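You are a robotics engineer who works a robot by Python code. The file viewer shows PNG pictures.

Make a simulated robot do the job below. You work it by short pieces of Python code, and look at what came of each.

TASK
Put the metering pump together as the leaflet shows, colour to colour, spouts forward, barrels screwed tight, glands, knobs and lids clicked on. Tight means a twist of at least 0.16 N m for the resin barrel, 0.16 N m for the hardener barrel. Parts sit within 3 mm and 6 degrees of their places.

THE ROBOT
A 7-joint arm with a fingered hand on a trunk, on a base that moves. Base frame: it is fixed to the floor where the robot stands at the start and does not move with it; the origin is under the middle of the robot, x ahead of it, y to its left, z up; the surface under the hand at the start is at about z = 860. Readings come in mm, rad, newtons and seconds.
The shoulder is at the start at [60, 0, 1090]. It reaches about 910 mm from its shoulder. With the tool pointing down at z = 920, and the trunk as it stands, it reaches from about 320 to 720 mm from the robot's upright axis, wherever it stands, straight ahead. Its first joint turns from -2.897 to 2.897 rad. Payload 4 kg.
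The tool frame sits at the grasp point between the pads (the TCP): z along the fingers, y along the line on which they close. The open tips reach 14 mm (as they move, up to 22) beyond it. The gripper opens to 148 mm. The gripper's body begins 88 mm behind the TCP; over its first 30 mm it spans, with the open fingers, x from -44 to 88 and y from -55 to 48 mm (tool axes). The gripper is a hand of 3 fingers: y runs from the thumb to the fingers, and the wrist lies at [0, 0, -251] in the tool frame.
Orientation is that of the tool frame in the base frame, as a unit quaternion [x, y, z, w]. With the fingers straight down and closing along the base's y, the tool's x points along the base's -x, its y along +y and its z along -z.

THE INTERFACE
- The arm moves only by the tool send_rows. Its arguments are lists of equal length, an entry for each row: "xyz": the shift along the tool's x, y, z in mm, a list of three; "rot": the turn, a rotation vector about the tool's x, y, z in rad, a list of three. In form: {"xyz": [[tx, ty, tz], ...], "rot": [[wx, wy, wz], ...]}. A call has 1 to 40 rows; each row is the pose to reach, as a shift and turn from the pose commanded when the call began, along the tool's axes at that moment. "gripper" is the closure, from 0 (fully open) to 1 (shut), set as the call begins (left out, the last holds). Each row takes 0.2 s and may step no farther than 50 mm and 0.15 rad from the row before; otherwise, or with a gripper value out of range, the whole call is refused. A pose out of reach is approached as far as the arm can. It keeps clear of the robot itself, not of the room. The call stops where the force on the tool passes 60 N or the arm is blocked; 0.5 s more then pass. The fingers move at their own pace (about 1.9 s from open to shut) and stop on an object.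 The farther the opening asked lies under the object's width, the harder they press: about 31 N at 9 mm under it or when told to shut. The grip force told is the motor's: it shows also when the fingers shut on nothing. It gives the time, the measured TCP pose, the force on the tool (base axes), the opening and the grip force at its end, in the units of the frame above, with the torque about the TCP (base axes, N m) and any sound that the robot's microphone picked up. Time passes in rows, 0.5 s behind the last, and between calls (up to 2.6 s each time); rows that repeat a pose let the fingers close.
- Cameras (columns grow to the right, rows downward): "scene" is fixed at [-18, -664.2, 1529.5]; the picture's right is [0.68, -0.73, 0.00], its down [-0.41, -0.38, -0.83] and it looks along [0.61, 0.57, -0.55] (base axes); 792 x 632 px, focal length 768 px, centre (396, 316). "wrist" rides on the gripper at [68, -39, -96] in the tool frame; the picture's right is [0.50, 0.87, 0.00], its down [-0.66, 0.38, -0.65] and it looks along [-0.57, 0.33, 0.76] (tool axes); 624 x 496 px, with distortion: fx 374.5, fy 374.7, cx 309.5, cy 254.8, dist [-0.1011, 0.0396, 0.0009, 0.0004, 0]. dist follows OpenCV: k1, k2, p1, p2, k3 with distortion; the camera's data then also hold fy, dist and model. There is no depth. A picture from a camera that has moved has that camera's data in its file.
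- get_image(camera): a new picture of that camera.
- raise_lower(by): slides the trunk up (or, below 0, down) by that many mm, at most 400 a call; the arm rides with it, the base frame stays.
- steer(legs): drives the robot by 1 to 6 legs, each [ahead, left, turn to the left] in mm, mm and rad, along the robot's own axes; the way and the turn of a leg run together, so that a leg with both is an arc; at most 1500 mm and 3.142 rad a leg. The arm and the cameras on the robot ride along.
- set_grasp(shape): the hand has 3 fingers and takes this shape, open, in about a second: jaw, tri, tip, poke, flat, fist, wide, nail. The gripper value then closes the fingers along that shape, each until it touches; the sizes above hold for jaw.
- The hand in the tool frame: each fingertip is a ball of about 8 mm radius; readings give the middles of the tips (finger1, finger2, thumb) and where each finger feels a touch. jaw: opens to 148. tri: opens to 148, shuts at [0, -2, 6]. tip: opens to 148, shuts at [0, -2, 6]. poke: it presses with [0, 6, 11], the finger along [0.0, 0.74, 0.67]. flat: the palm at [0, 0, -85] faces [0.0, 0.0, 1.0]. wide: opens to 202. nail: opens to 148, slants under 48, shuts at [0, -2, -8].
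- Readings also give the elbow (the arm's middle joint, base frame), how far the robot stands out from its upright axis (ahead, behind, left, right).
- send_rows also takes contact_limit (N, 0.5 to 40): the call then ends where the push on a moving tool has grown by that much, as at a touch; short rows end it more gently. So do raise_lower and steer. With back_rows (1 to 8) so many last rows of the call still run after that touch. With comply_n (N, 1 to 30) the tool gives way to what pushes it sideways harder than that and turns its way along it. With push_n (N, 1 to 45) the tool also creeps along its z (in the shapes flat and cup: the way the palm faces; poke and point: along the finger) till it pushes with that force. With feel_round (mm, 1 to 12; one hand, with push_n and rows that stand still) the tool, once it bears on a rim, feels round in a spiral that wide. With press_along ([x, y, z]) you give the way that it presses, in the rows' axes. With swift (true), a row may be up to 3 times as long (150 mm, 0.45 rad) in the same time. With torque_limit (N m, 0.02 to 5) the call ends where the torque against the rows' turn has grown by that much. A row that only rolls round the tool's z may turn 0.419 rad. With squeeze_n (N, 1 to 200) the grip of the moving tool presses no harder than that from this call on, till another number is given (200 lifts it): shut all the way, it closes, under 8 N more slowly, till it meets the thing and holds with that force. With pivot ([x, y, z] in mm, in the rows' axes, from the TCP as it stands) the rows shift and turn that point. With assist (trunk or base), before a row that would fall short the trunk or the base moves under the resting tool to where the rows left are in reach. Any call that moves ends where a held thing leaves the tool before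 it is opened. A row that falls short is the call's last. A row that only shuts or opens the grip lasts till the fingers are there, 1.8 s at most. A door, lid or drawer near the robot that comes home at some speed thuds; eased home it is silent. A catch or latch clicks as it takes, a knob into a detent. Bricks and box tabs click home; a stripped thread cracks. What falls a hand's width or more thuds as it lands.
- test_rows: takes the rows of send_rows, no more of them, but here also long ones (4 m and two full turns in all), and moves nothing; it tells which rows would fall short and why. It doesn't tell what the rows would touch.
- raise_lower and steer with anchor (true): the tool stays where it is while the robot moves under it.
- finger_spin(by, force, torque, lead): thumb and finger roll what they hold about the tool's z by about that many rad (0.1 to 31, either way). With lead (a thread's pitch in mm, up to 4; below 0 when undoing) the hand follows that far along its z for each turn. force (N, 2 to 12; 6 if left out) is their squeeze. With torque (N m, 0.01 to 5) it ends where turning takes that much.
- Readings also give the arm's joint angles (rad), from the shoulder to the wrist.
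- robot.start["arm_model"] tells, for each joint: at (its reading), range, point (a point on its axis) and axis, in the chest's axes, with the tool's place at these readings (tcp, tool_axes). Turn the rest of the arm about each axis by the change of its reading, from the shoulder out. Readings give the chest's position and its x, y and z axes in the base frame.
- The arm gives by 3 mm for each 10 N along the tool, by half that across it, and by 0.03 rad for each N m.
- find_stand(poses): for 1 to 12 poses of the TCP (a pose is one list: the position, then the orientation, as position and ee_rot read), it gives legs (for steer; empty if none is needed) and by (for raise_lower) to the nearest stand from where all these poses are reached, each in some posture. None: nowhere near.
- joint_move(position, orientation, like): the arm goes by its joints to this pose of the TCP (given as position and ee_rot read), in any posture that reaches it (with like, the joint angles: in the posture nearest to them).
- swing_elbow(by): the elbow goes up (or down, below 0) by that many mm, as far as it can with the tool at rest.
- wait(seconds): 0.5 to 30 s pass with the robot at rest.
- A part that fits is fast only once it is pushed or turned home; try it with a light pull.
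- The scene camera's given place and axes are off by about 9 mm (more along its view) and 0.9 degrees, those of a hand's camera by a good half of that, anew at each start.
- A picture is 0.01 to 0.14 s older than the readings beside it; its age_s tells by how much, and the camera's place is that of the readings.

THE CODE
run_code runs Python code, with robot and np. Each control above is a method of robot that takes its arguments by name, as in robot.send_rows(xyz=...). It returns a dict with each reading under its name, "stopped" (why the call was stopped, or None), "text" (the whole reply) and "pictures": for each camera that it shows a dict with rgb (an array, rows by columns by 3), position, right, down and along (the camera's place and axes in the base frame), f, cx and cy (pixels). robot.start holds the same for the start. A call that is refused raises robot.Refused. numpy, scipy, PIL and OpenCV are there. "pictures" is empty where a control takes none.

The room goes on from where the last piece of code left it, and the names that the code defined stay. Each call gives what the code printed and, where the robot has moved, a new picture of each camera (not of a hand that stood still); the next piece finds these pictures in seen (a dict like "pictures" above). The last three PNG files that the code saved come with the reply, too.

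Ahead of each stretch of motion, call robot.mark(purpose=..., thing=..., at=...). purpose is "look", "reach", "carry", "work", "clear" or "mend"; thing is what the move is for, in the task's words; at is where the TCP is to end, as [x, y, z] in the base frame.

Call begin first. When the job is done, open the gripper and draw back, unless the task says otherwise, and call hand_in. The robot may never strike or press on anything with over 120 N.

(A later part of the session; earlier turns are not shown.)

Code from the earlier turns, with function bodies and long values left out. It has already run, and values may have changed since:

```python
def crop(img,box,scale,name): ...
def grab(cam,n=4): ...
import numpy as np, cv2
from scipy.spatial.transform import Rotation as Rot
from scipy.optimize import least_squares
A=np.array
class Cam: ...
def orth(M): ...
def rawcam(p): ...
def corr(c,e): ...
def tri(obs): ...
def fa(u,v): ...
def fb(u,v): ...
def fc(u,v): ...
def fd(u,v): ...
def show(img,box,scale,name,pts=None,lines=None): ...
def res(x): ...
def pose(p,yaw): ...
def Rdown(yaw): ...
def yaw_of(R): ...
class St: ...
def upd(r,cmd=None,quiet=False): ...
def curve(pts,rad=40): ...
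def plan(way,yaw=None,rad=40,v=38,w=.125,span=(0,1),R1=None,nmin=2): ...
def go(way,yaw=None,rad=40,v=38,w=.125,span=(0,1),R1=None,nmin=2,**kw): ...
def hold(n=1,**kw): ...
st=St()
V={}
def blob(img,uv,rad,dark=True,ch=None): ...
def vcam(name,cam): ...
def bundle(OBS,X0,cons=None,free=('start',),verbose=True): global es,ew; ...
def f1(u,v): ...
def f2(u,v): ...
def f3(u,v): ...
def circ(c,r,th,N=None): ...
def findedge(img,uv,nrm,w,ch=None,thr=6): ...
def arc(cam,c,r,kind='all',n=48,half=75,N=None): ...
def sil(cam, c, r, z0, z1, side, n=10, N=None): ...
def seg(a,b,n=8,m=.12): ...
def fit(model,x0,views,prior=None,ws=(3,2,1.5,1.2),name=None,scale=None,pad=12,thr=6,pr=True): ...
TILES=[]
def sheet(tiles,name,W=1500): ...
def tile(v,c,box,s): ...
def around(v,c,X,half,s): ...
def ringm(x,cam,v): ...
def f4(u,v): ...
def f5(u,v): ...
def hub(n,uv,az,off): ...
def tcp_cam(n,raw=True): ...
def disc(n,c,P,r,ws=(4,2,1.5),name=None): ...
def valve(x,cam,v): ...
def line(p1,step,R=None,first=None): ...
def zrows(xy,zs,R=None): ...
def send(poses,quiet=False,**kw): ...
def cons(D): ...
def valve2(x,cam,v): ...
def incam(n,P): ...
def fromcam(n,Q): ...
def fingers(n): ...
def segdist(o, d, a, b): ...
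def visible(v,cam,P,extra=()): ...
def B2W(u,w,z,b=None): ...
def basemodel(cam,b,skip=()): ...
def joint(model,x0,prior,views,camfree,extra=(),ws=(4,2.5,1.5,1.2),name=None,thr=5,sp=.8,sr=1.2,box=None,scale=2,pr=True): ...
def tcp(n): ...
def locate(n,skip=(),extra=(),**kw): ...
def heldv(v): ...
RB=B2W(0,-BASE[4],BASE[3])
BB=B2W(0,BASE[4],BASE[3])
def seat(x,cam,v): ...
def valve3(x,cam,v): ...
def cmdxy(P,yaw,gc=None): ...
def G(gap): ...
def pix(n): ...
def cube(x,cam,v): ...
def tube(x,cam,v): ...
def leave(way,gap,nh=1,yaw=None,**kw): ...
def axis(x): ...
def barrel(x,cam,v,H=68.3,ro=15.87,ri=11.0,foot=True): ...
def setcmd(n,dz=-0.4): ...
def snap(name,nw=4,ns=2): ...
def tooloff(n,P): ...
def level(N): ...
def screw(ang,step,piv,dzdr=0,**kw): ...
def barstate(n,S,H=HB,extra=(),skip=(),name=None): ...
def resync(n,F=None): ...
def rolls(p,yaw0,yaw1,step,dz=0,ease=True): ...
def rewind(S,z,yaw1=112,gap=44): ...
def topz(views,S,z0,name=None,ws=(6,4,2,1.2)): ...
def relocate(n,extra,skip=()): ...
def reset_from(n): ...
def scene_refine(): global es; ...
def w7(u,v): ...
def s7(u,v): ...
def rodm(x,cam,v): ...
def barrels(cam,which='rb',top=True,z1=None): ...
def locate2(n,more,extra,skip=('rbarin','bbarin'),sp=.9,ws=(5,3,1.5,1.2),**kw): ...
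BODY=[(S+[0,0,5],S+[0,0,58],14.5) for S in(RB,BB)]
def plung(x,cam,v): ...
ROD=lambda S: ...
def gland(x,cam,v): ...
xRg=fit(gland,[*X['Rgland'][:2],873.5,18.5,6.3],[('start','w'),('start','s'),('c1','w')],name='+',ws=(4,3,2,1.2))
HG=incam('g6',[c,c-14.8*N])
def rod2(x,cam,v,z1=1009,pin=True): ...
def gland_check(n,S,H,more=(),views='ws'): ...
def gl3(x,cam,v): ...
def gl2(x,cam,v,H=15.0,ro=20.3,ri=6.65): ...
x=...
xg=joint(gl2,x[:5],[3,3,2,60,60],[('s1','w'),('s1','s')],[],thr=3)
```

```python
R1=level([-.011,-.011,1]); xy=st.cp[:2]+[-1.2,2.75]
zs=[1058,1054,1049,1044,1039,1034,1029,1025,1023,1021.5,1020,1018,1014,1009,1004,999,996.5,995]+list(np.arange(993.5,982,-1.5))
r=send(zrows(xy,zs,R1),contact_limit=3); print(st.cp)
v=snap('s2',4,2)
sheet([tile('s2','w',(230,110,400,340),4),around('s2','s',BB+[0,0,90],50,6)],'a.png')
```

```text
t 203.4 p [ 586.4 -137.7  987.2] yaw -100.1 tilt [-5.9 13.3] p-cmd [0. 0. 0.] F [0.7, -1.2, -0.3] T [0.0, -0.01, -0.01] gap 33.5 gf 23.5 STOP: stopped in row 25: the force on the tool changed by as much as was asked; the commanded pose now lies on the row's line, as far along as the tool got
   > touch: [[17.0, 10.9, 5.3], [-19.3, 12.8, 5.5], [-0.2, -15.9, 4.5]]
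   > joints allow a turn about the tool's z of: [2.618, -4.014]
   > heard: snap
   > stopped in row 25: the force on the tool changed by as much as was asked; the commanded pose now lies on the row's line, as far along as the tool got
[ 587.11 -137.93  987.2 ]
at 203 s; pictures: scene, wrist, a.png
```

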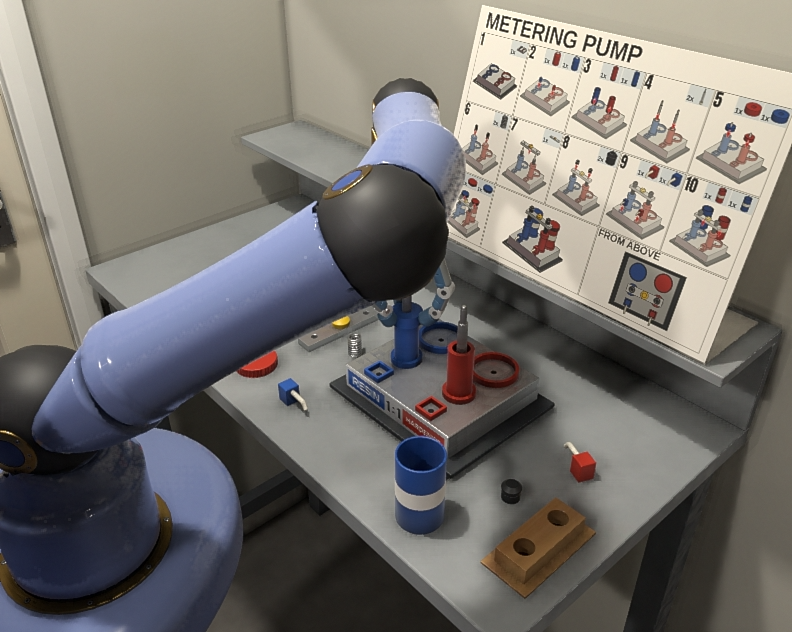

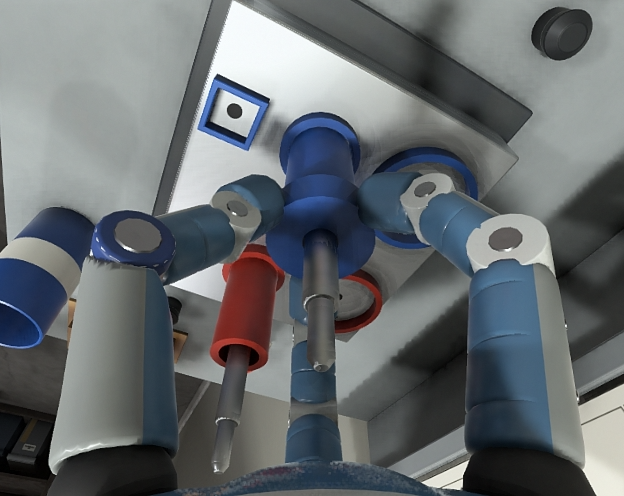

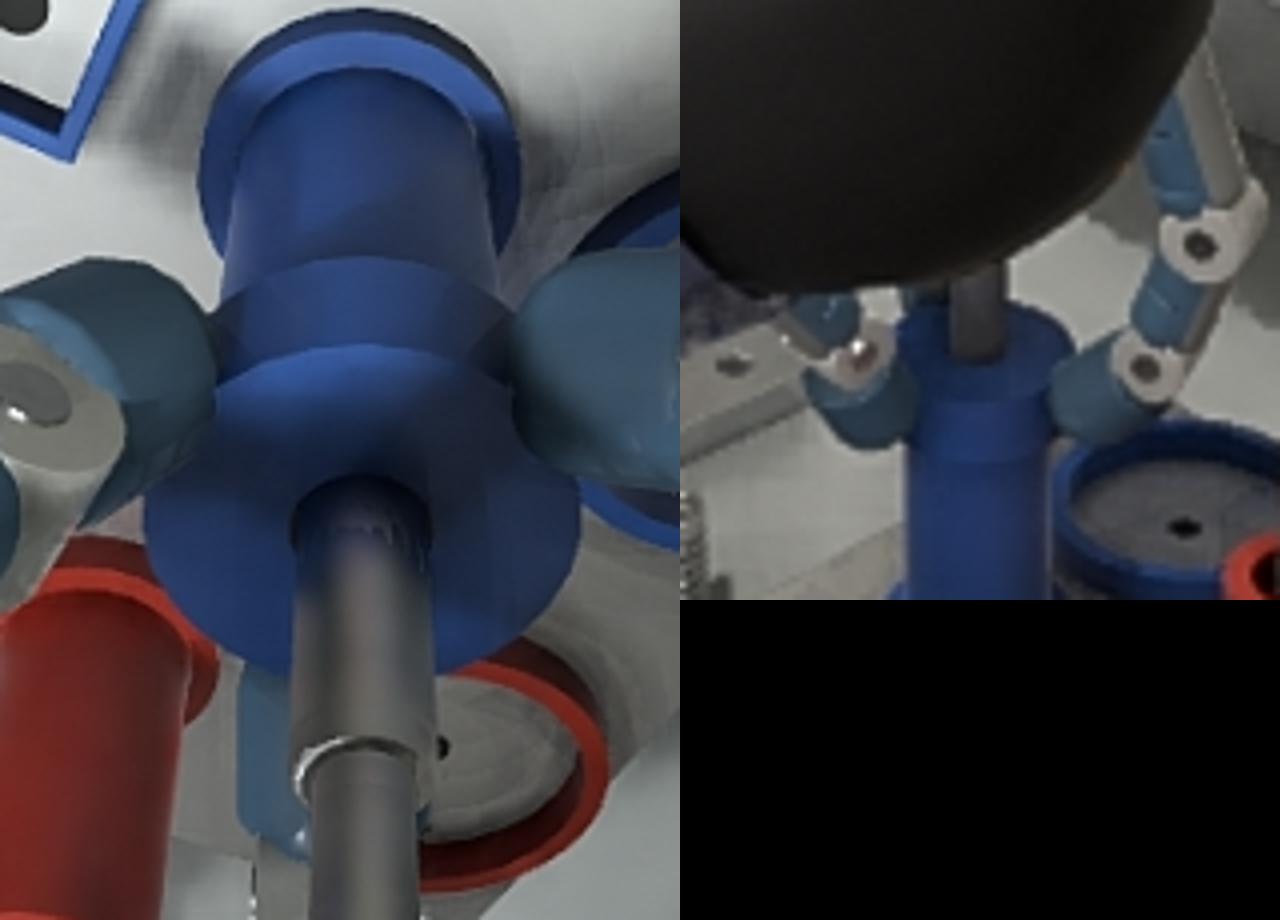

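```python
def gltop(n,S):
    GL=[(S+[0,0,65],S+[0,0,72],21)]
    locate2(n,lambda c:barrels(c,top=False,z1=960),BODY+ROD(RB)+ROD(BB)+GL,pr=False)
    x=joint(gl2,[S[0],S[1],982.5,0,0],[.3,.3,3,20,20],[(n,'w')],[],ROD(S),thr=3,pr=False,ws=(6,4,2,1.2)); print(n,'gland top',x[:3]-[S[0],S[1],0],x[3:],'tcp',tcp(n)[0]); return x
gltop('s2',BB); resync('s2')
robot.mark(purpose='work',thing='blue gland',at=list(st.cp))
z0=st.cp[2]; xy=st.cp[:2].copy()
send(zrows(xy,[z0-1.5,z0-3,z0-4,z0-4,z0-4]))
snap('s3',3,1); gltop('s3',BB)
send(zrows(xy,[z0-2,z0,z0+1.2,z0+1.2,z0+1.2]))
snap('s4',3,1); gltop('s4',BB)
```

```text
s2 gland top [ -0.16   0.22 983.23] [-0.57  3.21] tcp [ 586.91 -138.8   986.96]
resync by [-0.2  -0.86  0.16]
t 204.9 p [ 586.3 -138.3  986.5] yaw -100.3 tilt [-6.2 10.5] p-cmd [-0.61  0.5   3.14] F [1.8, -1.0, 7.6] T [-0.08, 0.0, -0.01] gap 33.5 gf 27.7  
   > mean force: [1.26, -2.53, 7.75]
   > touch: [[17.7, 10.9, 4.4], [-20.3, 11.9, 5.0], [-0.2, -15.7, 4.8]]
   > joints allow a turn about the tool's z of: [2.618, -4.014]
s3 gland top [ -0.09   0.18 983.1 ] [-2.39  4.39] tcp [ 586.69 -138.56  985.99]
t 206.4 p [ 587.7 -138.9  987.6] yaw -100.3 tilt [-5.6 16.1] p-cmd [ 0.79 -0.1  -0.96] F [1.6, -1.3, -5.0] T [0.0, 0.0, -0.01] gap 33.4 gf 28.3  
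   > mean force: [1.35, -1.49, -4.35]
   > touch: [[16.7, 10.5, 4.7], [-18.9, 12.5, 4.9], [-0.4, -15.4, 5.4]]
   > joints allow a turn about the tool's z of: [2.618, -4.014]
s4 gland top [ -0.13   0.27 983.24] [-1.57  3.45] tcp [ 586.89 -138.72  987.25]
at 206 s; pictures: scene, wrist
```

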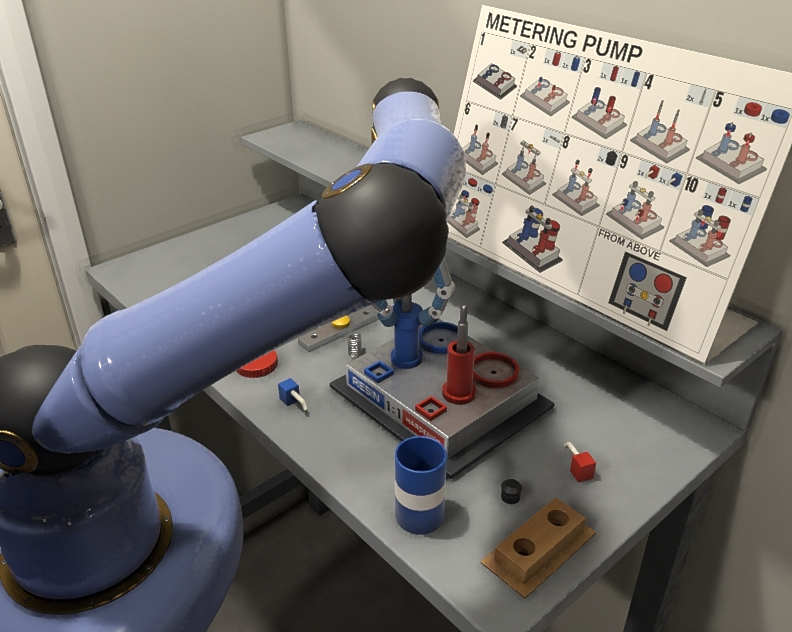

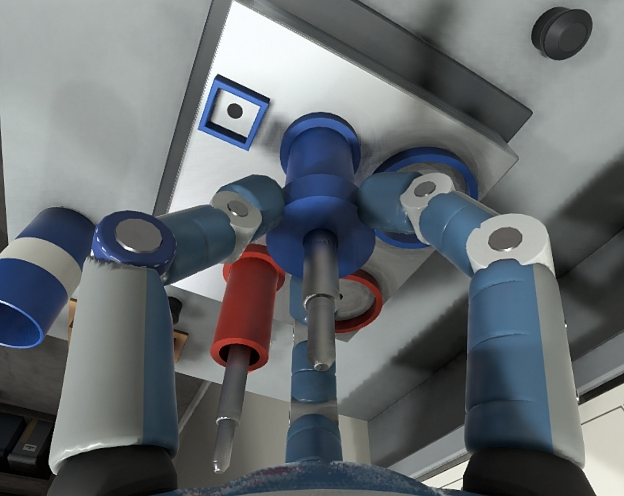

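```python
robot.mark(purpose='clear',thing='blue gland',at=[*BB[:2],1060])
send([(st.cp+[0,0,-1.2],st.cR)],gripper=G(57),quiet=True)
xy=cmdxy(xRg+[0,1.5,0,0,0],-85,[-0.6,0.8])
robot.mark(purpose='reach',thing='red gland',at=[*xy,875])
way=[[*BB[:2],1088],[*xy,1020],[*xy,903]]
go(way,yaw=-85,rad=[34,70],test=True)
go(way,yaw=-85,rad=[34,70])
v=snap('e2',5,4); print(st.r['joint angles'],st.r['elbow'])
x=joint(gl2,[*xRg[:2],874.5,0,0],[4,4,3,3,3],[('e2','w')],[],name='a.png',scale=4,thr=3,ws=(8,5,3,1.5,1.2)); print(x[:3]-xRg[:3])
```

```text
would fall short: row 13, 14, 15, 16, 17 (row 13: joint 1 at its end (1 is at the shoulder); short by 8.0 mm and 0.0 rad; another posture of the arm reaches the last pose; with assist the robot looks for a place from which the rows are in reach)
fingertips at the last pose, as now bent (base frame): [[487.0, 204.0, 900.0], [492.0, 153.0, 899.0], [449.0, 176.0, 900.0]]
t 210.4 p [ 479.4  163.  1004.5] yaw -88.4 tilt [2.8 2.9] p-cmd [  6.33 -14.02 101.5 ] F [0.0, -0.5, 0.0] T [0.01, -0.05, 0.01] gap 57.0 gf 0.1  
   > out of reach, approached as far as the arm can: row 13 (row 13: joint 1 at its end (1 is at the shoulder); short by 9.0 mm and 0.0 rad)
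   > joints allow a turn about the tool's z of: [1.571, -4.538]
[-2.862, -0.965, -1.573, 1.817, -0.976, 1.429, 1.464] [423.9, -158.3, 1280.1]
joint [474.1  169.59 863.93   0.72   1.22] sd [0.17 0.19 0.46 2.96 2.89] med 0.44 in 0.62 n 24
[ 0.18 -5.4  -9.7 ]
at 210 s; pictures: scene, wrist, a.png
```

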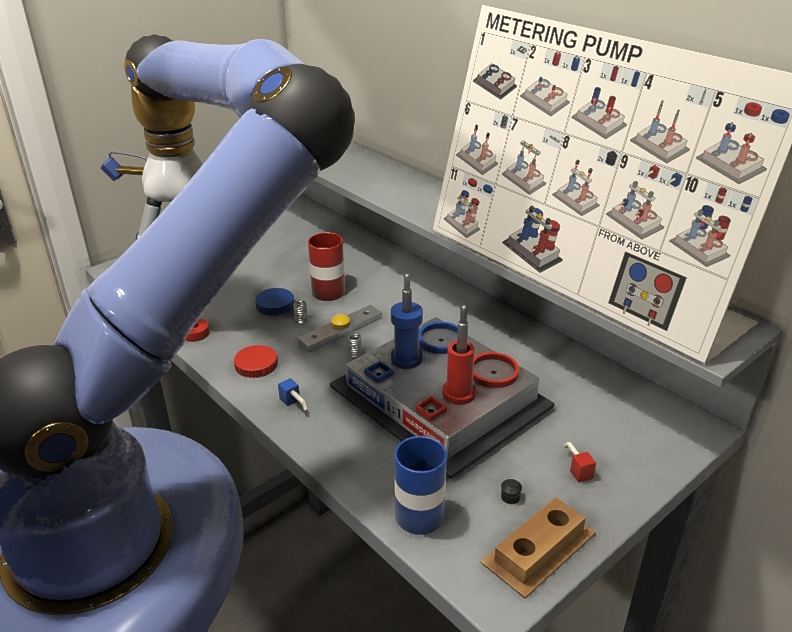

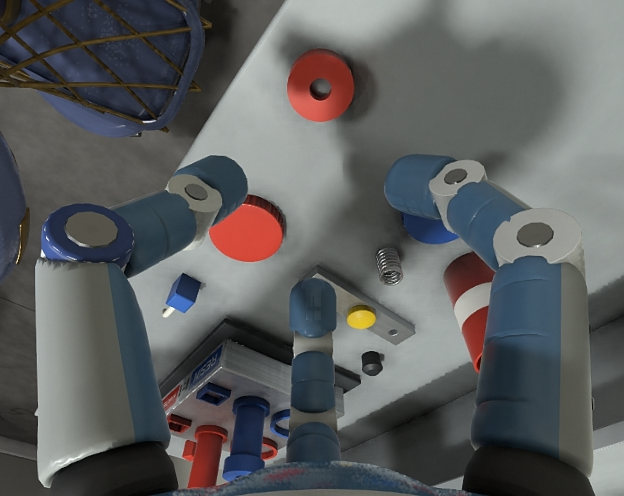

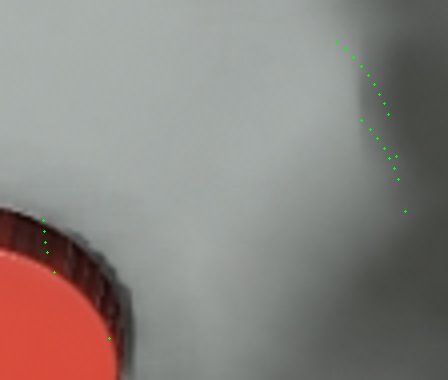

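```python
AM=robot.start['arm_model']; q0=A(AM['at']); PT=A(AM['point']); AX=A(AM['axis']); AX/=np.linalg.norm(AX,axis=1)[:,None]; LIM=A(AM['range'])
def fk(q,chest=None):
    chest=A(st.r['chest position']) if chest is None else chest
    R=np.eye(3); t=np.zeros(3); pts=[]
    for i in range(7):
        pts.append(R@PT[i]+t+chest); Q=Rot.from_rotvec(AX[i]*(q[i]-q0[i])).as_matrix(); t=R@(PT[i]-Q@PT[i])+t; R=R@Q
    return R@A(AM['tcp'])+t+chest,R@A(AM['tool_axes']).T,A(pts)
def ik(p,R,seed,w=.02):
    def res(q):
        a,b,_=fk(q); return np.r_[(a-p),Rot.from_matrix(b@R.T).as_rotvec()*300,(q-seed)*w*50]
    s=least_squares(res,np.clip(seed,LIM[:,0]+.01,LIM[:,1]-.01),bounds=(LIM[:,0],LIM[:,1])); return s.x,np.linalg.norm(s.fun[:6])
qc=A(st.r['joint angles']); print(fk(qc)[0],st.p)
for tgt in ([474,176,1000],[474,176,960]):
  for seed in ([-.75,.4,0,1.8,0,1,1.5],[-.3,.45,-.5,1.8,-.2,1,1.5],[-1.2,.45,.5,1.8,.2,1,1.5]):
    q,e=ik(A(tgt,float),Rdown(-85),A(seed)); path=A([fk(qc+(q-qc)*t)[0] for t in np.linspace(0,1,11)]); tl=[np.degrees(np.arccos(-fk(qc+(q-qc)*t)[1][2,2])) for t in np.linspace(0,1,11)]
    print(q,round(e,2),'elbow',fk(q)[2][3]); print('   ',path[[2,4,5,6,8]].round().tolist(),round(max(tl)))
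```

```text
[ 480.14  162.88 1004.3 ] [ 479.4  163.  1004.5]
code69:15: RuntimeWarning: invalid value encountered in arccos
  q,e=ik(A(tgt,float),Rdown(-85),A(seed)); path=A([fk(qc+(q-qc)*t)[0] for t in np.linspace(0,1,11)]); tl=[np.degrees(np.arccos(-fk(qc+(q-qc)*t)[1][2,2])) for t in np.linspace(0,1,11)]
[-0.62  0.34  0.14  1.81 -0.06  1.    0.69] 0.0 elbow [ 265.11  -27.82 1394.65]
    [[499.0, 120.0, 1150.0], [473.0, 114.0, 1226.0], [460.0, 127.0, 1229.0], [455.0, 146.0, 1209.0], [465.0, 173.0, 1116.0]] 27
[-0.64  0.33  0.12  1.81 -0.04  1.    0.68] 0.0 elbow [ 263.6   -26.19 1394.74]
    [[499.0, 121.0, 1148.0], [472.0, 114.0, 1224.0], [460.0, 128.0, 1227.0], [455.0, 146.0, 1208.0], [465.0, 173.0, 1116.0]] 26
[-0.59  0.34  0.17  1.81 -0.07  1.    0.7 ] 0.01 elbow [ 266.77  -29.59 1394.52]
    [[500.0, 120.0, 1151.0], [473.0, 113.0, 1228.0], [460.0, 127.0, 1231.0], [455.0, 146.0, 1210.0], [465.0, 173.0, 1116.0]] 27
[-0.6   0.4   0.17  1.86 -0.08  0.89  0.72] 0.01 elbow [ 281.16  -19.34 1385.49]
    [[499.0, 125.0, 1151.0], [473.0, 124.0, 1222.0], [462.0, 140.0, 1219.0], [459.0, 158.0, 1193.0], [471.0, 180.0, 1086.0]] 28
[-0.61  0.39  0.15  1.86 -0.07  0.89  0.71] 0.0 elbow [ 280.12  -18.22 1385.58]
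    [[499.0, 125.0, 1150.0], [472.0, 124.0, 1220.0], [462.0, 140.0, 1218.0], [459.0, 158.0, 1192.0], [471.0, 181.0, 1086.0]] 28
[-0.58  0.4   0.19  1.86 -0.09  0.89  0.72] 0.01 elbow [ 282.38  -20.65 1385.37]
    [[499.0, 124.0, 1152.0], [473.0, 124.0, 1223.0], [462.0, 139.0, 1220.0], [459.0, 158.0, 1193.0], [472.0, 180.0, 1086.0]] 29
at 210 s; pictures: none, as the robot has not moved
```

```python
robot.mark(purpose='reach',thing='red gland',at=[474,176,875])
try:
    r=robot.joint_move(position=[474.,176.,1000.],orientation=Rot.from_matrix(Rdown(-85)).as_quat().tolist(),like=[-0.62,0.34,0.14,1.81,-0.06,1.0,0.69])
    upd(r,(A([474.,176,1000]),Rdown(-85))); st.yaw=-85; print(r['joint angles'],r['elbow'])
except robot.Refused as e: print('refused',e)
```

```text
t 214.2 p [474.6 176.5 998.9] yaw -84.8 tilt [2.7 3. ] p-cmd [ 0.6  0.5 -1.1] F [-0.5, -0.7, -1.0] T [0.01, -0.03, -0.03] gap 57.0 gf 0.1  
[-0.621, 0.337, 0.134, 1.812, -0.051, 0.997, 0.686] [265.8, -28.0, 1394.4]
at 214 s; pictures: scene, wrist
```

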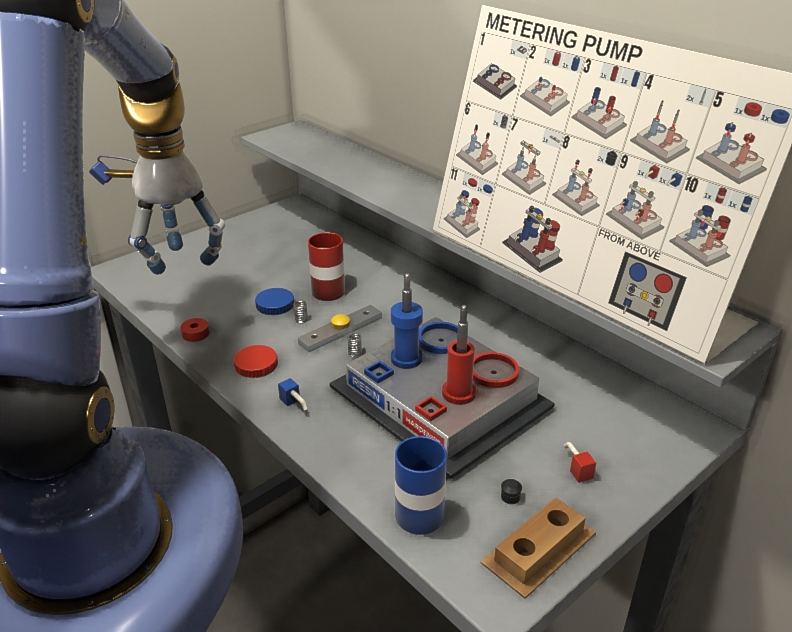

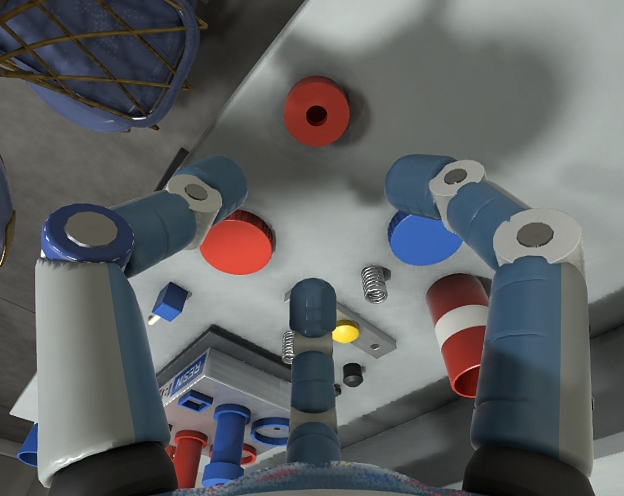

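```python
V['e2']['cp'],V['e2']['cR']=V['e2']['p'],V['e2']['R']; V['e2'].pop('e0'); V['e2']['e']=np.zeros(6)
v=snap('e3',6,4)
x=joint(gl2,[*xRg[:2],874.5,0,0],[4,4,.3,3,3],[('e3','w')],[],thr=3,ws=(6,4,2,1.2)); print(x[:3]-xRg[:3])
x2=joint(gl2,[*xRg[:2],874.5,0,0],[4,4,.3,3,3],[('e2','w')],[],thr=3,ws=(6,4,2,1.2))
assert np.linalg.norm(x[:2]-xRg[:2])<5 and np.linalg.norm(x[:2]-x2[:2])<3
xy=cmdxy(x,-85,[-0.6,0.3])
go([[*xy,960],[*xy,884]],rad=20,v=30)
send(zrows(xy,[881,878.5,877,876]),quiet=True,contact_limit=4); print(st.r['stopped'],st.cp,st.p)
send([(st.cp,st.cR)],gripper=1.0,squeeze_n=28)
print(st.r['fingertips'])
v=snap('g7',5,1)
xg=joint(gl2,[x[0],x[1],874.5,0,0],[3,3,2,20,20],[('g7','w')],[],thr=3,ws=(6,4,2,1.2))
c,N=axis(xg); HG=incam('g7',[c,c-14.8*N]); ob=tooloff('g7',fromcam('g7',HG)); print(ob)
xy2=cmdxy(RB,-100,ob[0])
robot.mark(purpose='carry',thing='red gland',at=[*xy2,984])
go([[*xy,1000],[510,-60,1090],[*xy2,1086],[*xy2,1059]],yaw=-100,rad=[70,70,16])
v=snap('s5',6,4)
xg,xr=gland_check('s5',RB,HG,more=[(BB+[0,0,65],BB+[0,0,72],21)])
```

```text
joint [475.7  176.67 874.43  -1.47   1.15] sd [0.05 0.06 0.19 2.51 2.47] med 0.08 in 0.96 n 171
[1.78 1.68 0.8 ]
joint [474.48 177.86 873.56  -0.85   1.39] sd [0.04 0.05 0.19 2.56 2.54] med 0.13 in 0.94 n 171
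t 215.8 p [473.6 175.2 884.2] yaw -84.8 tilt [0. 0.] p-cmd [-1.75 -2.04  0.2 ] F [-1.4, -1.5, -0.9] T [-0.03, 0.0, 0.02] gap 57.0 gf 0.1  
   > joints allow a turn about the tool's z of: [3.316, -4.538]
None [475.35 177.24 876.  ] [474.9 176.5 875. ]
t 218.4 p [474.9 176.6 875. ] yaw -84.8 tilt [1.3 1.5] p-cmd [-0.45 -0.64 -1.  ] F [0.6, 0.3, 0.3] T [0.01, 0.03, 0.04] gap 36.7 gf 27.9  
   > mean force: [-0.1, -0.02, 0.34]
   > touch: [[15.8, 9.8, 4.5], [-18.8, 8.7, 4.6], [-0.5, -20.4, 5.0]]
   > joints allow a turn about the tool's z of: [3.316, -4.538]
[[19.9, 12.2, 5.3], [-22.2, 11.6, 5.3], [-0.4, -25.2, 4.8]]
joint [473.93 175.68 874.21  -7.61  -1.43] sd [0.05 0.06 0.11 2.93 2.62] med 0.08 in 0.93 n 119
[[-1.43 -1.55  1.39]
 [-1.4  -1.46 16.19]]
t 222.7 p [ 579.7 -235.4 1060.1] yaw -100.1 tilt [0.2 2.8] p-cmd [-1.16 -0.19  1.1 ] F [-0.2, 0.1, -0.7] T [0.0, 0.02, -0.02] gap 36.9 gf 28.1  
   > touch: [[16.0, 9.6, 4.6], [-18.3, 10.1, 4.4], [-0.1, -19.9, 4.6]]
   > joints allow a turn about the tool's z of: [4.014, -2.967]
joint [] sd [] med 0.11 in 0.95 n 580
   s5 [ 1.02  0.    0.12  0.07 -1.02  1.07] tcp [ 579.56 -235.52 1058.86] cmd [ 580.86 -235.21 1059.  ] read [ 579.7 -235.4 1060.1]
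joint [ 578.7  -236.84 1057.59   18.22    0.77] sd [0.03 0.03 0.04 2.47 2.02] med 0.15 in 0.90 n 250
joint [ 579.26 -237.05    4.79    1.01] sd [0.12 0.13 5.7  6.59] med 0.12 in 0.93 n 54
gland top [  -0.39   -0.49 1057.59] rod at shoulder [ 0.17 -0.69]
at 223 s; pictures: scene, wrist, a.png
```

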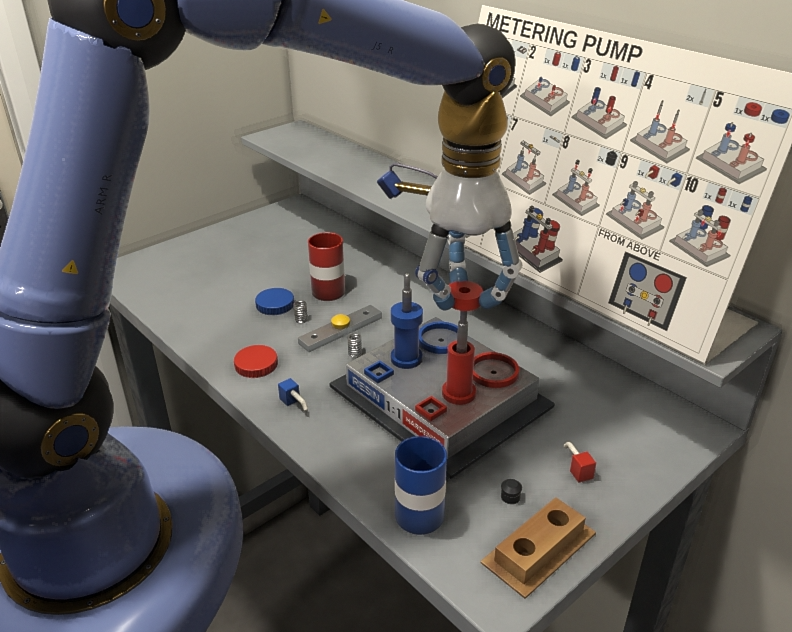

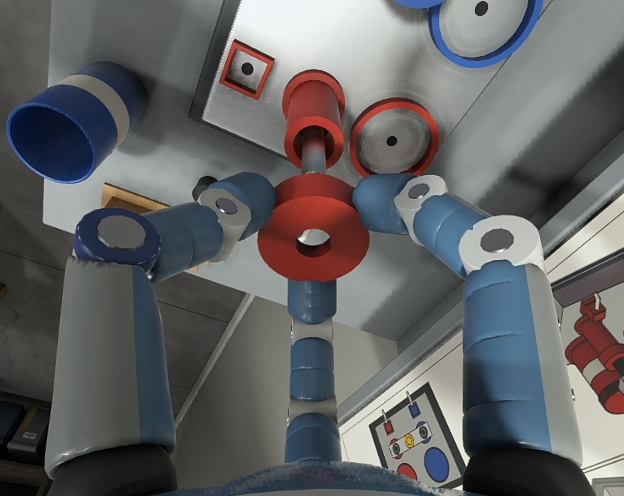

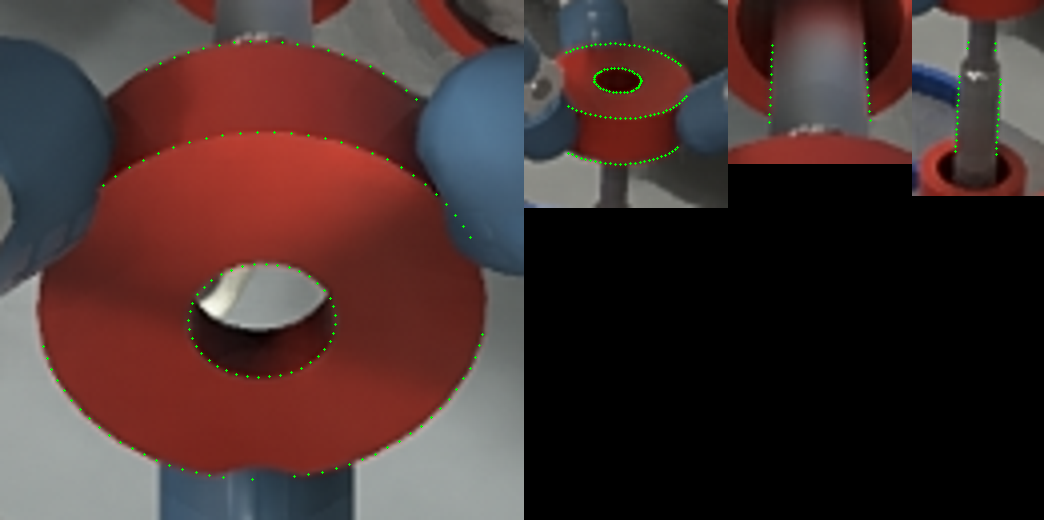

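```python
resync('s5')
R1=level([.013,.001,1]); xy=st.cp[:2]+[0.5,0.15]
zs=[1057,1053,1048,1043,1038,1033,1028,1024,1022,1020.5,1019,1017,1013,1008,1003,998,995,993.5]+list(np.arange(992,979,-1.5))
r=send(zrows(xy,zs,R1),contact_limit=5); print(st.cp)
v=snap('s6',4,2); x=gltop('s6',RB)
```

```text
resync by [-1.3  -0.31  0.26]
t 225.5 p [ 581.2 -235.1 1021.6] yaw -100.1 tilt [  1.8 -11.5] p-cmd [0. 0. 0.] F [-0.1, 0.0, 1.1] T [-0.02, 0.03, 0.01] gap 37.5 gf 27.8 STOP: stopped in row 12: the force on the tool changed by as much as was asked; the commanded pose now lies on the row's line, as far along as the tool got
   > touch: [[15.9, 10.4, 5.1], [-18.0, 10.6, 5.2], [-0.1, -20.0, 3.8]]
   > joints allow a turn about the tool's z of: [4.014, -2.967]
   > stopped in row 12: the force on the tool changed by as much as was asked; the commanded pose now lies on the row's line, as far along as the tool got
[ 580.06 -235.37 1021.6 ]
s6 gland top [  0.15   0.14 985.16] [-25.25 -24.12] tcp [ 580.71 -235.23 1021.48]
at 225 s; pictures: scene, wrist
```

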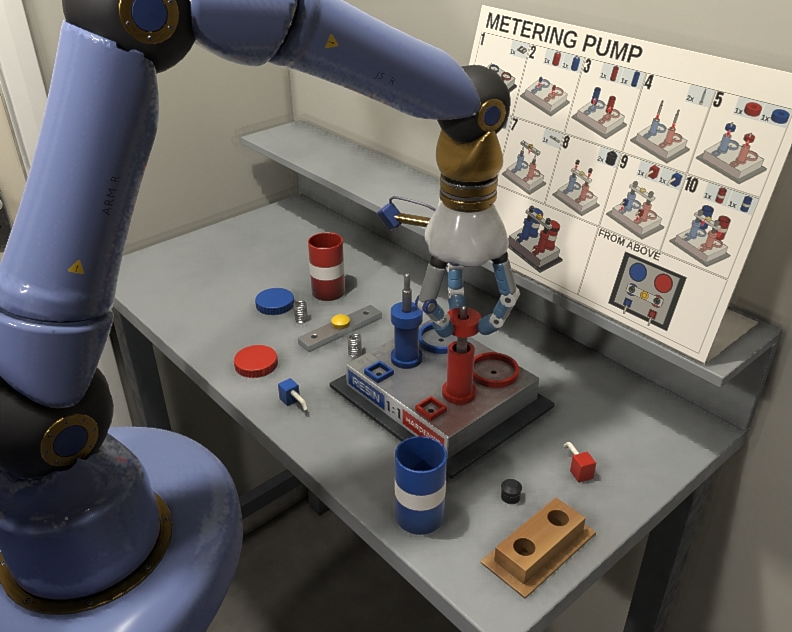

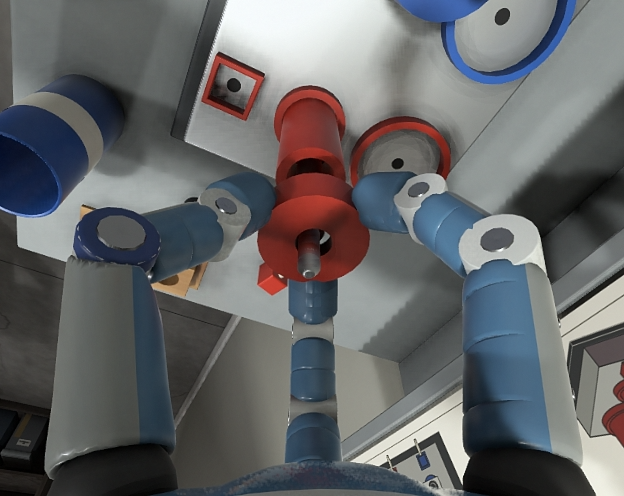

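```python
v=snap('s6',8,5)
P=fromcam('s6',HG); GL=[(P[0]+[0,0,-4],P[1]+[0,0,4],21)]
locate2('s6',lambda c:barrels(c,top=False),BODY+ROD(RB)+ROD(BB)+GL+[(BB+[0,0,65],BB+[0,0,72],21)])
P=fromcam('s6',HG)
xg=joint(gl2,[*P[0],0,0],[3,3,1.5,20,20],[('s6','w'),('s6','s')],[],[(RB+[0,0,113],RB+[0,0,128],5)],name='+',scale=6,thr=3)
def pinm(x,cam,v):
    c,N=axis([x[0],x[1],1011,(x[0]-RB[0])/75*1e3,(x[1]-RB[1])/75*1e3]); L=[sil(cam,c,4,1021.5,1030,s,8,N) for s in(1,-1)]
    if v[1]=='s': L+=[sil(cam,c,6,981,992,s,8,N) for s in(1,-1)]
    return L
xr=fit(pinm,RB[:2],[('s6','w'),('s6','s')],name='+',scale=8,thr=3,ws=(4,3,2,1.2))
print('gland',xg[:2]-RB[:2],'rod',xr-RB[:2]); sheet(TILES,'a.png')
```

```text
joint [] sd [] med 0.11 in 0.95 n 446
   s6 [-0.59 -0.28 -0.07 -1.68 -0.25  0.39] tcp [ 580.67 -235.22 1021.48] cmd [ 580.06 -235.37 1021.6 ] read [ 581.2 -235.1 1021.6]
joint [ 579.73 -236.23 1020.41    4.81    9.07] sd [0.03 0.03 0.05 2.59 2.07] med 0.13 in 0.96 n 212
fit [ 578.55 -237.45] sd [0.06 0.09] med 0.18 in 0.88 n 48
gland [0.65 0.12] rod [-0.53 -1.1 ]
at 225 s; pictures: a.png
```

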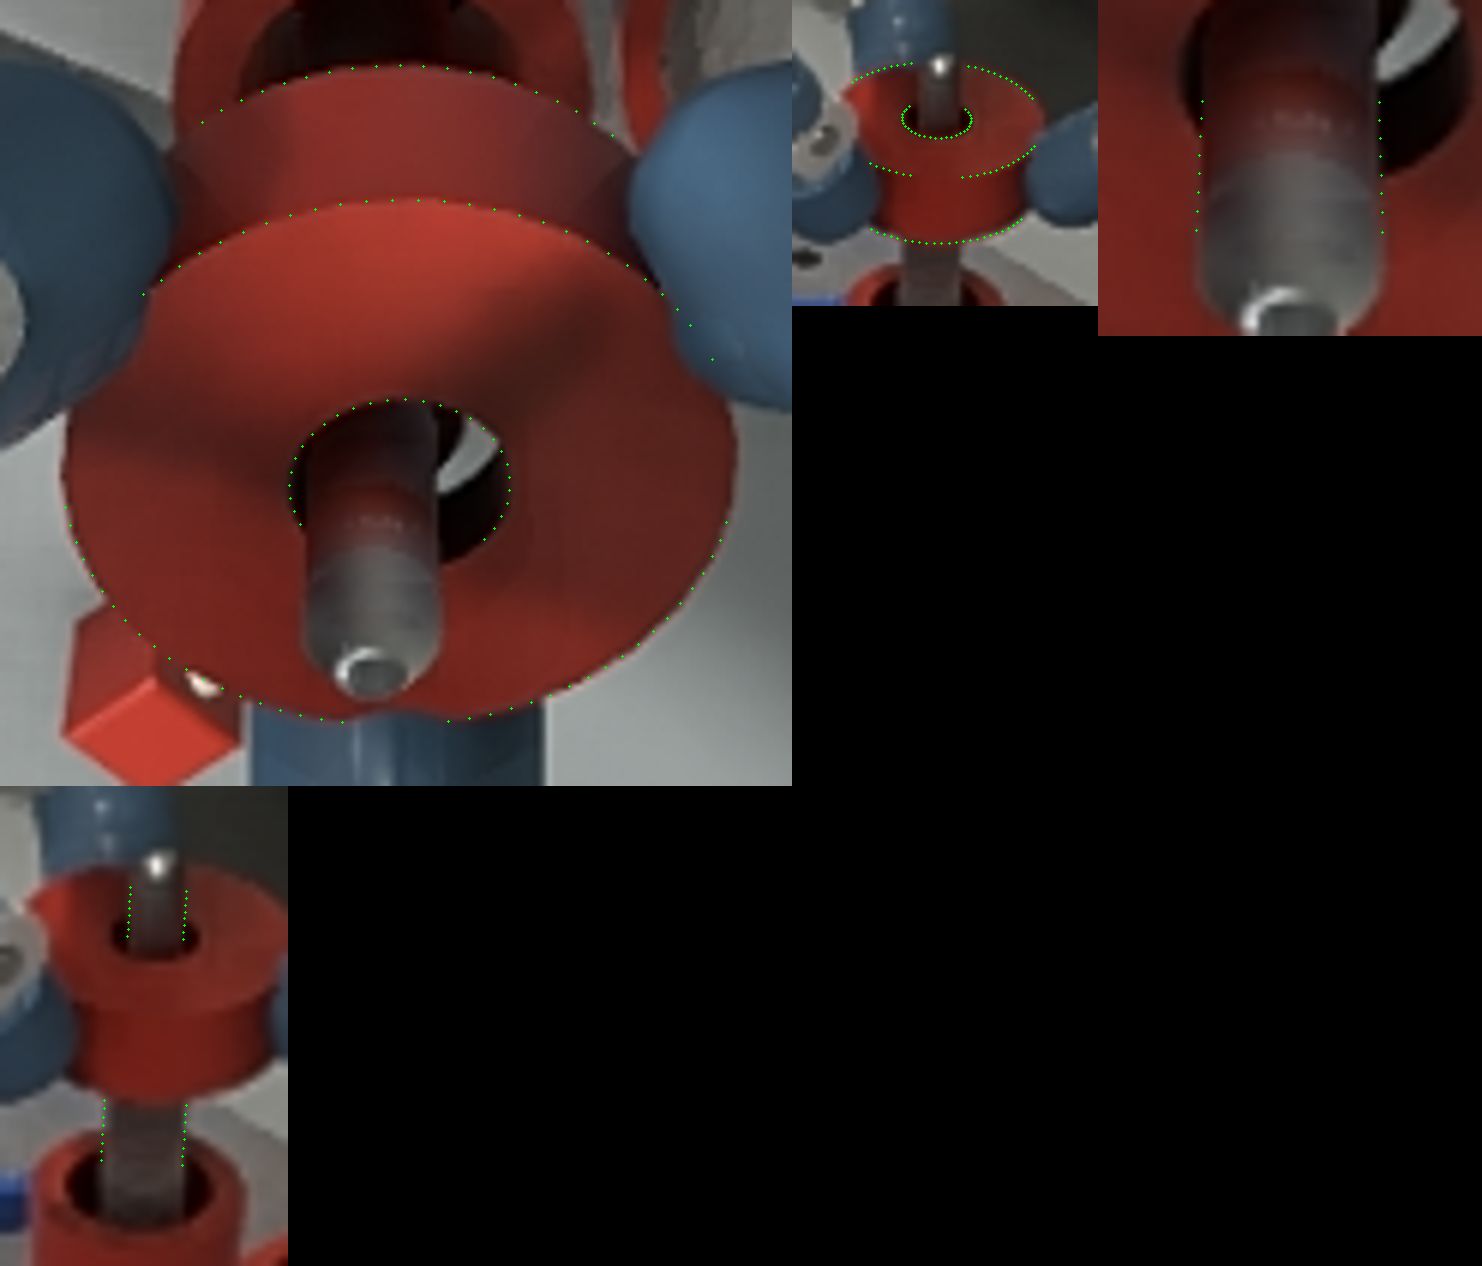

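```python
resync('s6',[0,0,1]); c0=st.cp[:2].copy(); z0=st.cp[2]
xa=c0+[-0.85,-0.95]; xb=c0+[-0.6,-0.25]
P=zrows(c0,[z0+1])+zrows(xa,[z0+1.2,z0+1.2,z0,z0-1.5,z0-3,z0-5,z0-8])+zrows((xa+xb)/2,[1009])+zrows(xb,[1004,999,996,994]+list(np.arange(992.5,979,-1.5)))
r=send(P,contact_limit=5); print(st.cp)
v=snap('s7',4,2)
if st.cp[2]<1000: x=gltop('s7',RB)
```

```text
resync by [ 0.6   0.15 -0.02]
t 230.4 p [ 581.  -234.8  985.5] yaw -100.1 tilt [  1.8 -11.5] p-cmd [0. 0. 0.] F [-0.3, 0.3, 1.5] T [0.02, -0.02, 0.0] gap 37.5 gf 27.7 STOP: stopped in row 22: the force on the tool changed by as much as was asked; the commanded pose now lies on the row's line, as far along as the tool got
   > touch: [[16.1, 9.8, 4.8], [-17.5, 10.7, 5.0], [0.0, -19.8, 4.0]]
   > joints allow a turn about the tool's z of: [4.014, -3.84]
   > heard: snap
   > stopped in row 22: the force on the tool changed by as much as was asked; the commanded pose now lies on the row's line, as far along as the tool got
[ 580.07 -235.47  985.5 ]
s7 gland top [ -0.03   0.21 983.12] [-0.8   4.05] tcp [ 580.08 -235.22  984.24]
at 230 s; pictures: scene, wrist
```

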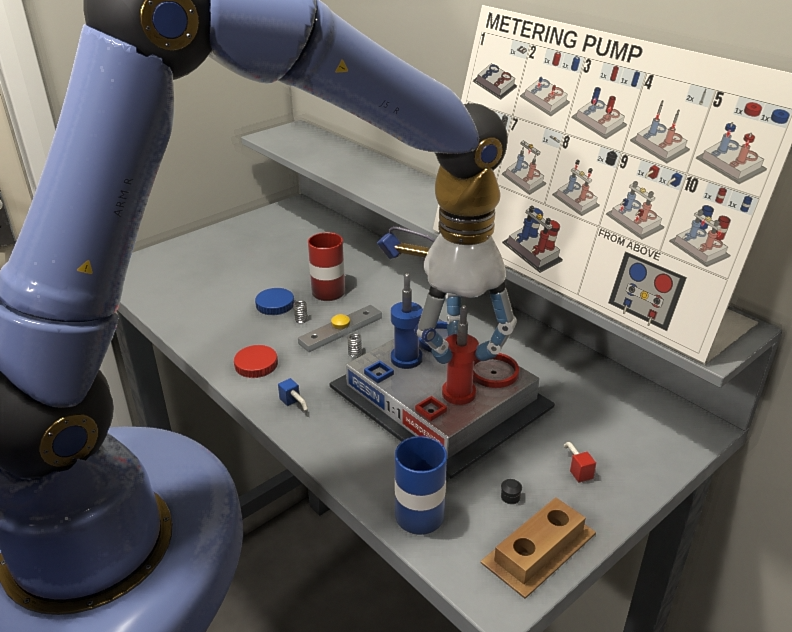

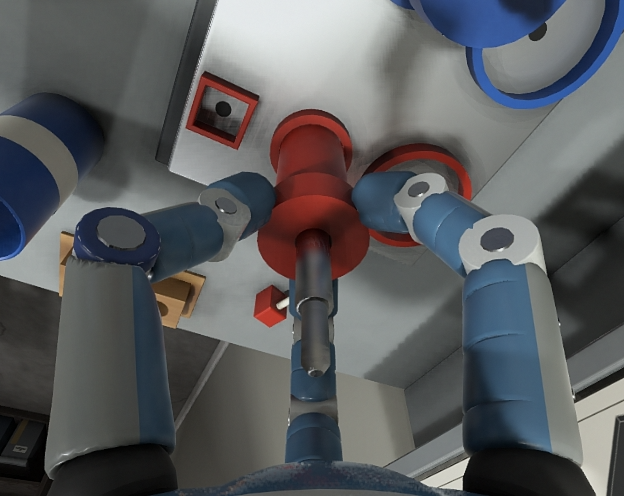

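```python
resync('s7',[0,0,1.5])
robot.mark(purpose='work',thing='red gland',at=list(st.cp))
z0=st.cp[2]; xy=st.cp[:2].copy()
send(zrows(xy,[z0-1.5,z0-3,z0-3.5,z0-1.5,z0+.5,z0+1.6,z0+1.6,z0+1.6]))
snap('s8',3,2); gltop('s8',RB)
cS=vcam('start','s')
S1=tri([(cS,(354.6,346)),(vcam('p9','w'),(129,146)),(vcam('p8','w'),(516,88))]); S2=tri([(cS,(300.5,312)),(vcam('e3','w'),(374,284)),(vcam('p6','w'),(69,272))]); print(S1,S2)
sheet([around('p8','w',S1[0],45,6),around('p9','w',S1[0],45,6),around('p12','w',S1[0],45,6),around('e1','w',S2[0],45,6),around('e1','w',S1[0],40,6),around('start','s',S1[0],25,10)],'a.png',1640)
```

```text
resync by [ 0.02  0.25 -1.31]
t 232.1 p [ 581.  -234.8  985.9] yaw -100.1 tilt [  1.8 -11.5] p-cmd [0.92 0.42 0.11] F [0.0, 0.2, -3.6] T [0.01, 0.02, 0.01] gap 37.2 gf 28.3  
   > mean force: [-0.09, -0.38, -4.02]
   > touch: [[16.8, 10.1, 4.9], [-18.2, 11.1, 5.6], [0.9, -19.1, 5.2]]
   > joints allow a turn about the tool's z of: [4.014, -3.84]
s8 gland top [ -0.02   0.26 983.16] [0.01 3.85] tcp [ 580.1  -235.14  984.7 ]
(array([597.61, -34.11, 871.48]), [0.8278586463197447, 0.7620370506245896, 0.3164605082854922]) (array([603.81,  86.19, 873.39]), [0.7477334186983582, 0.9358183850338134, 0.24922912081670986])
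at 232 s; pictures: scene, wrist, a.png
```

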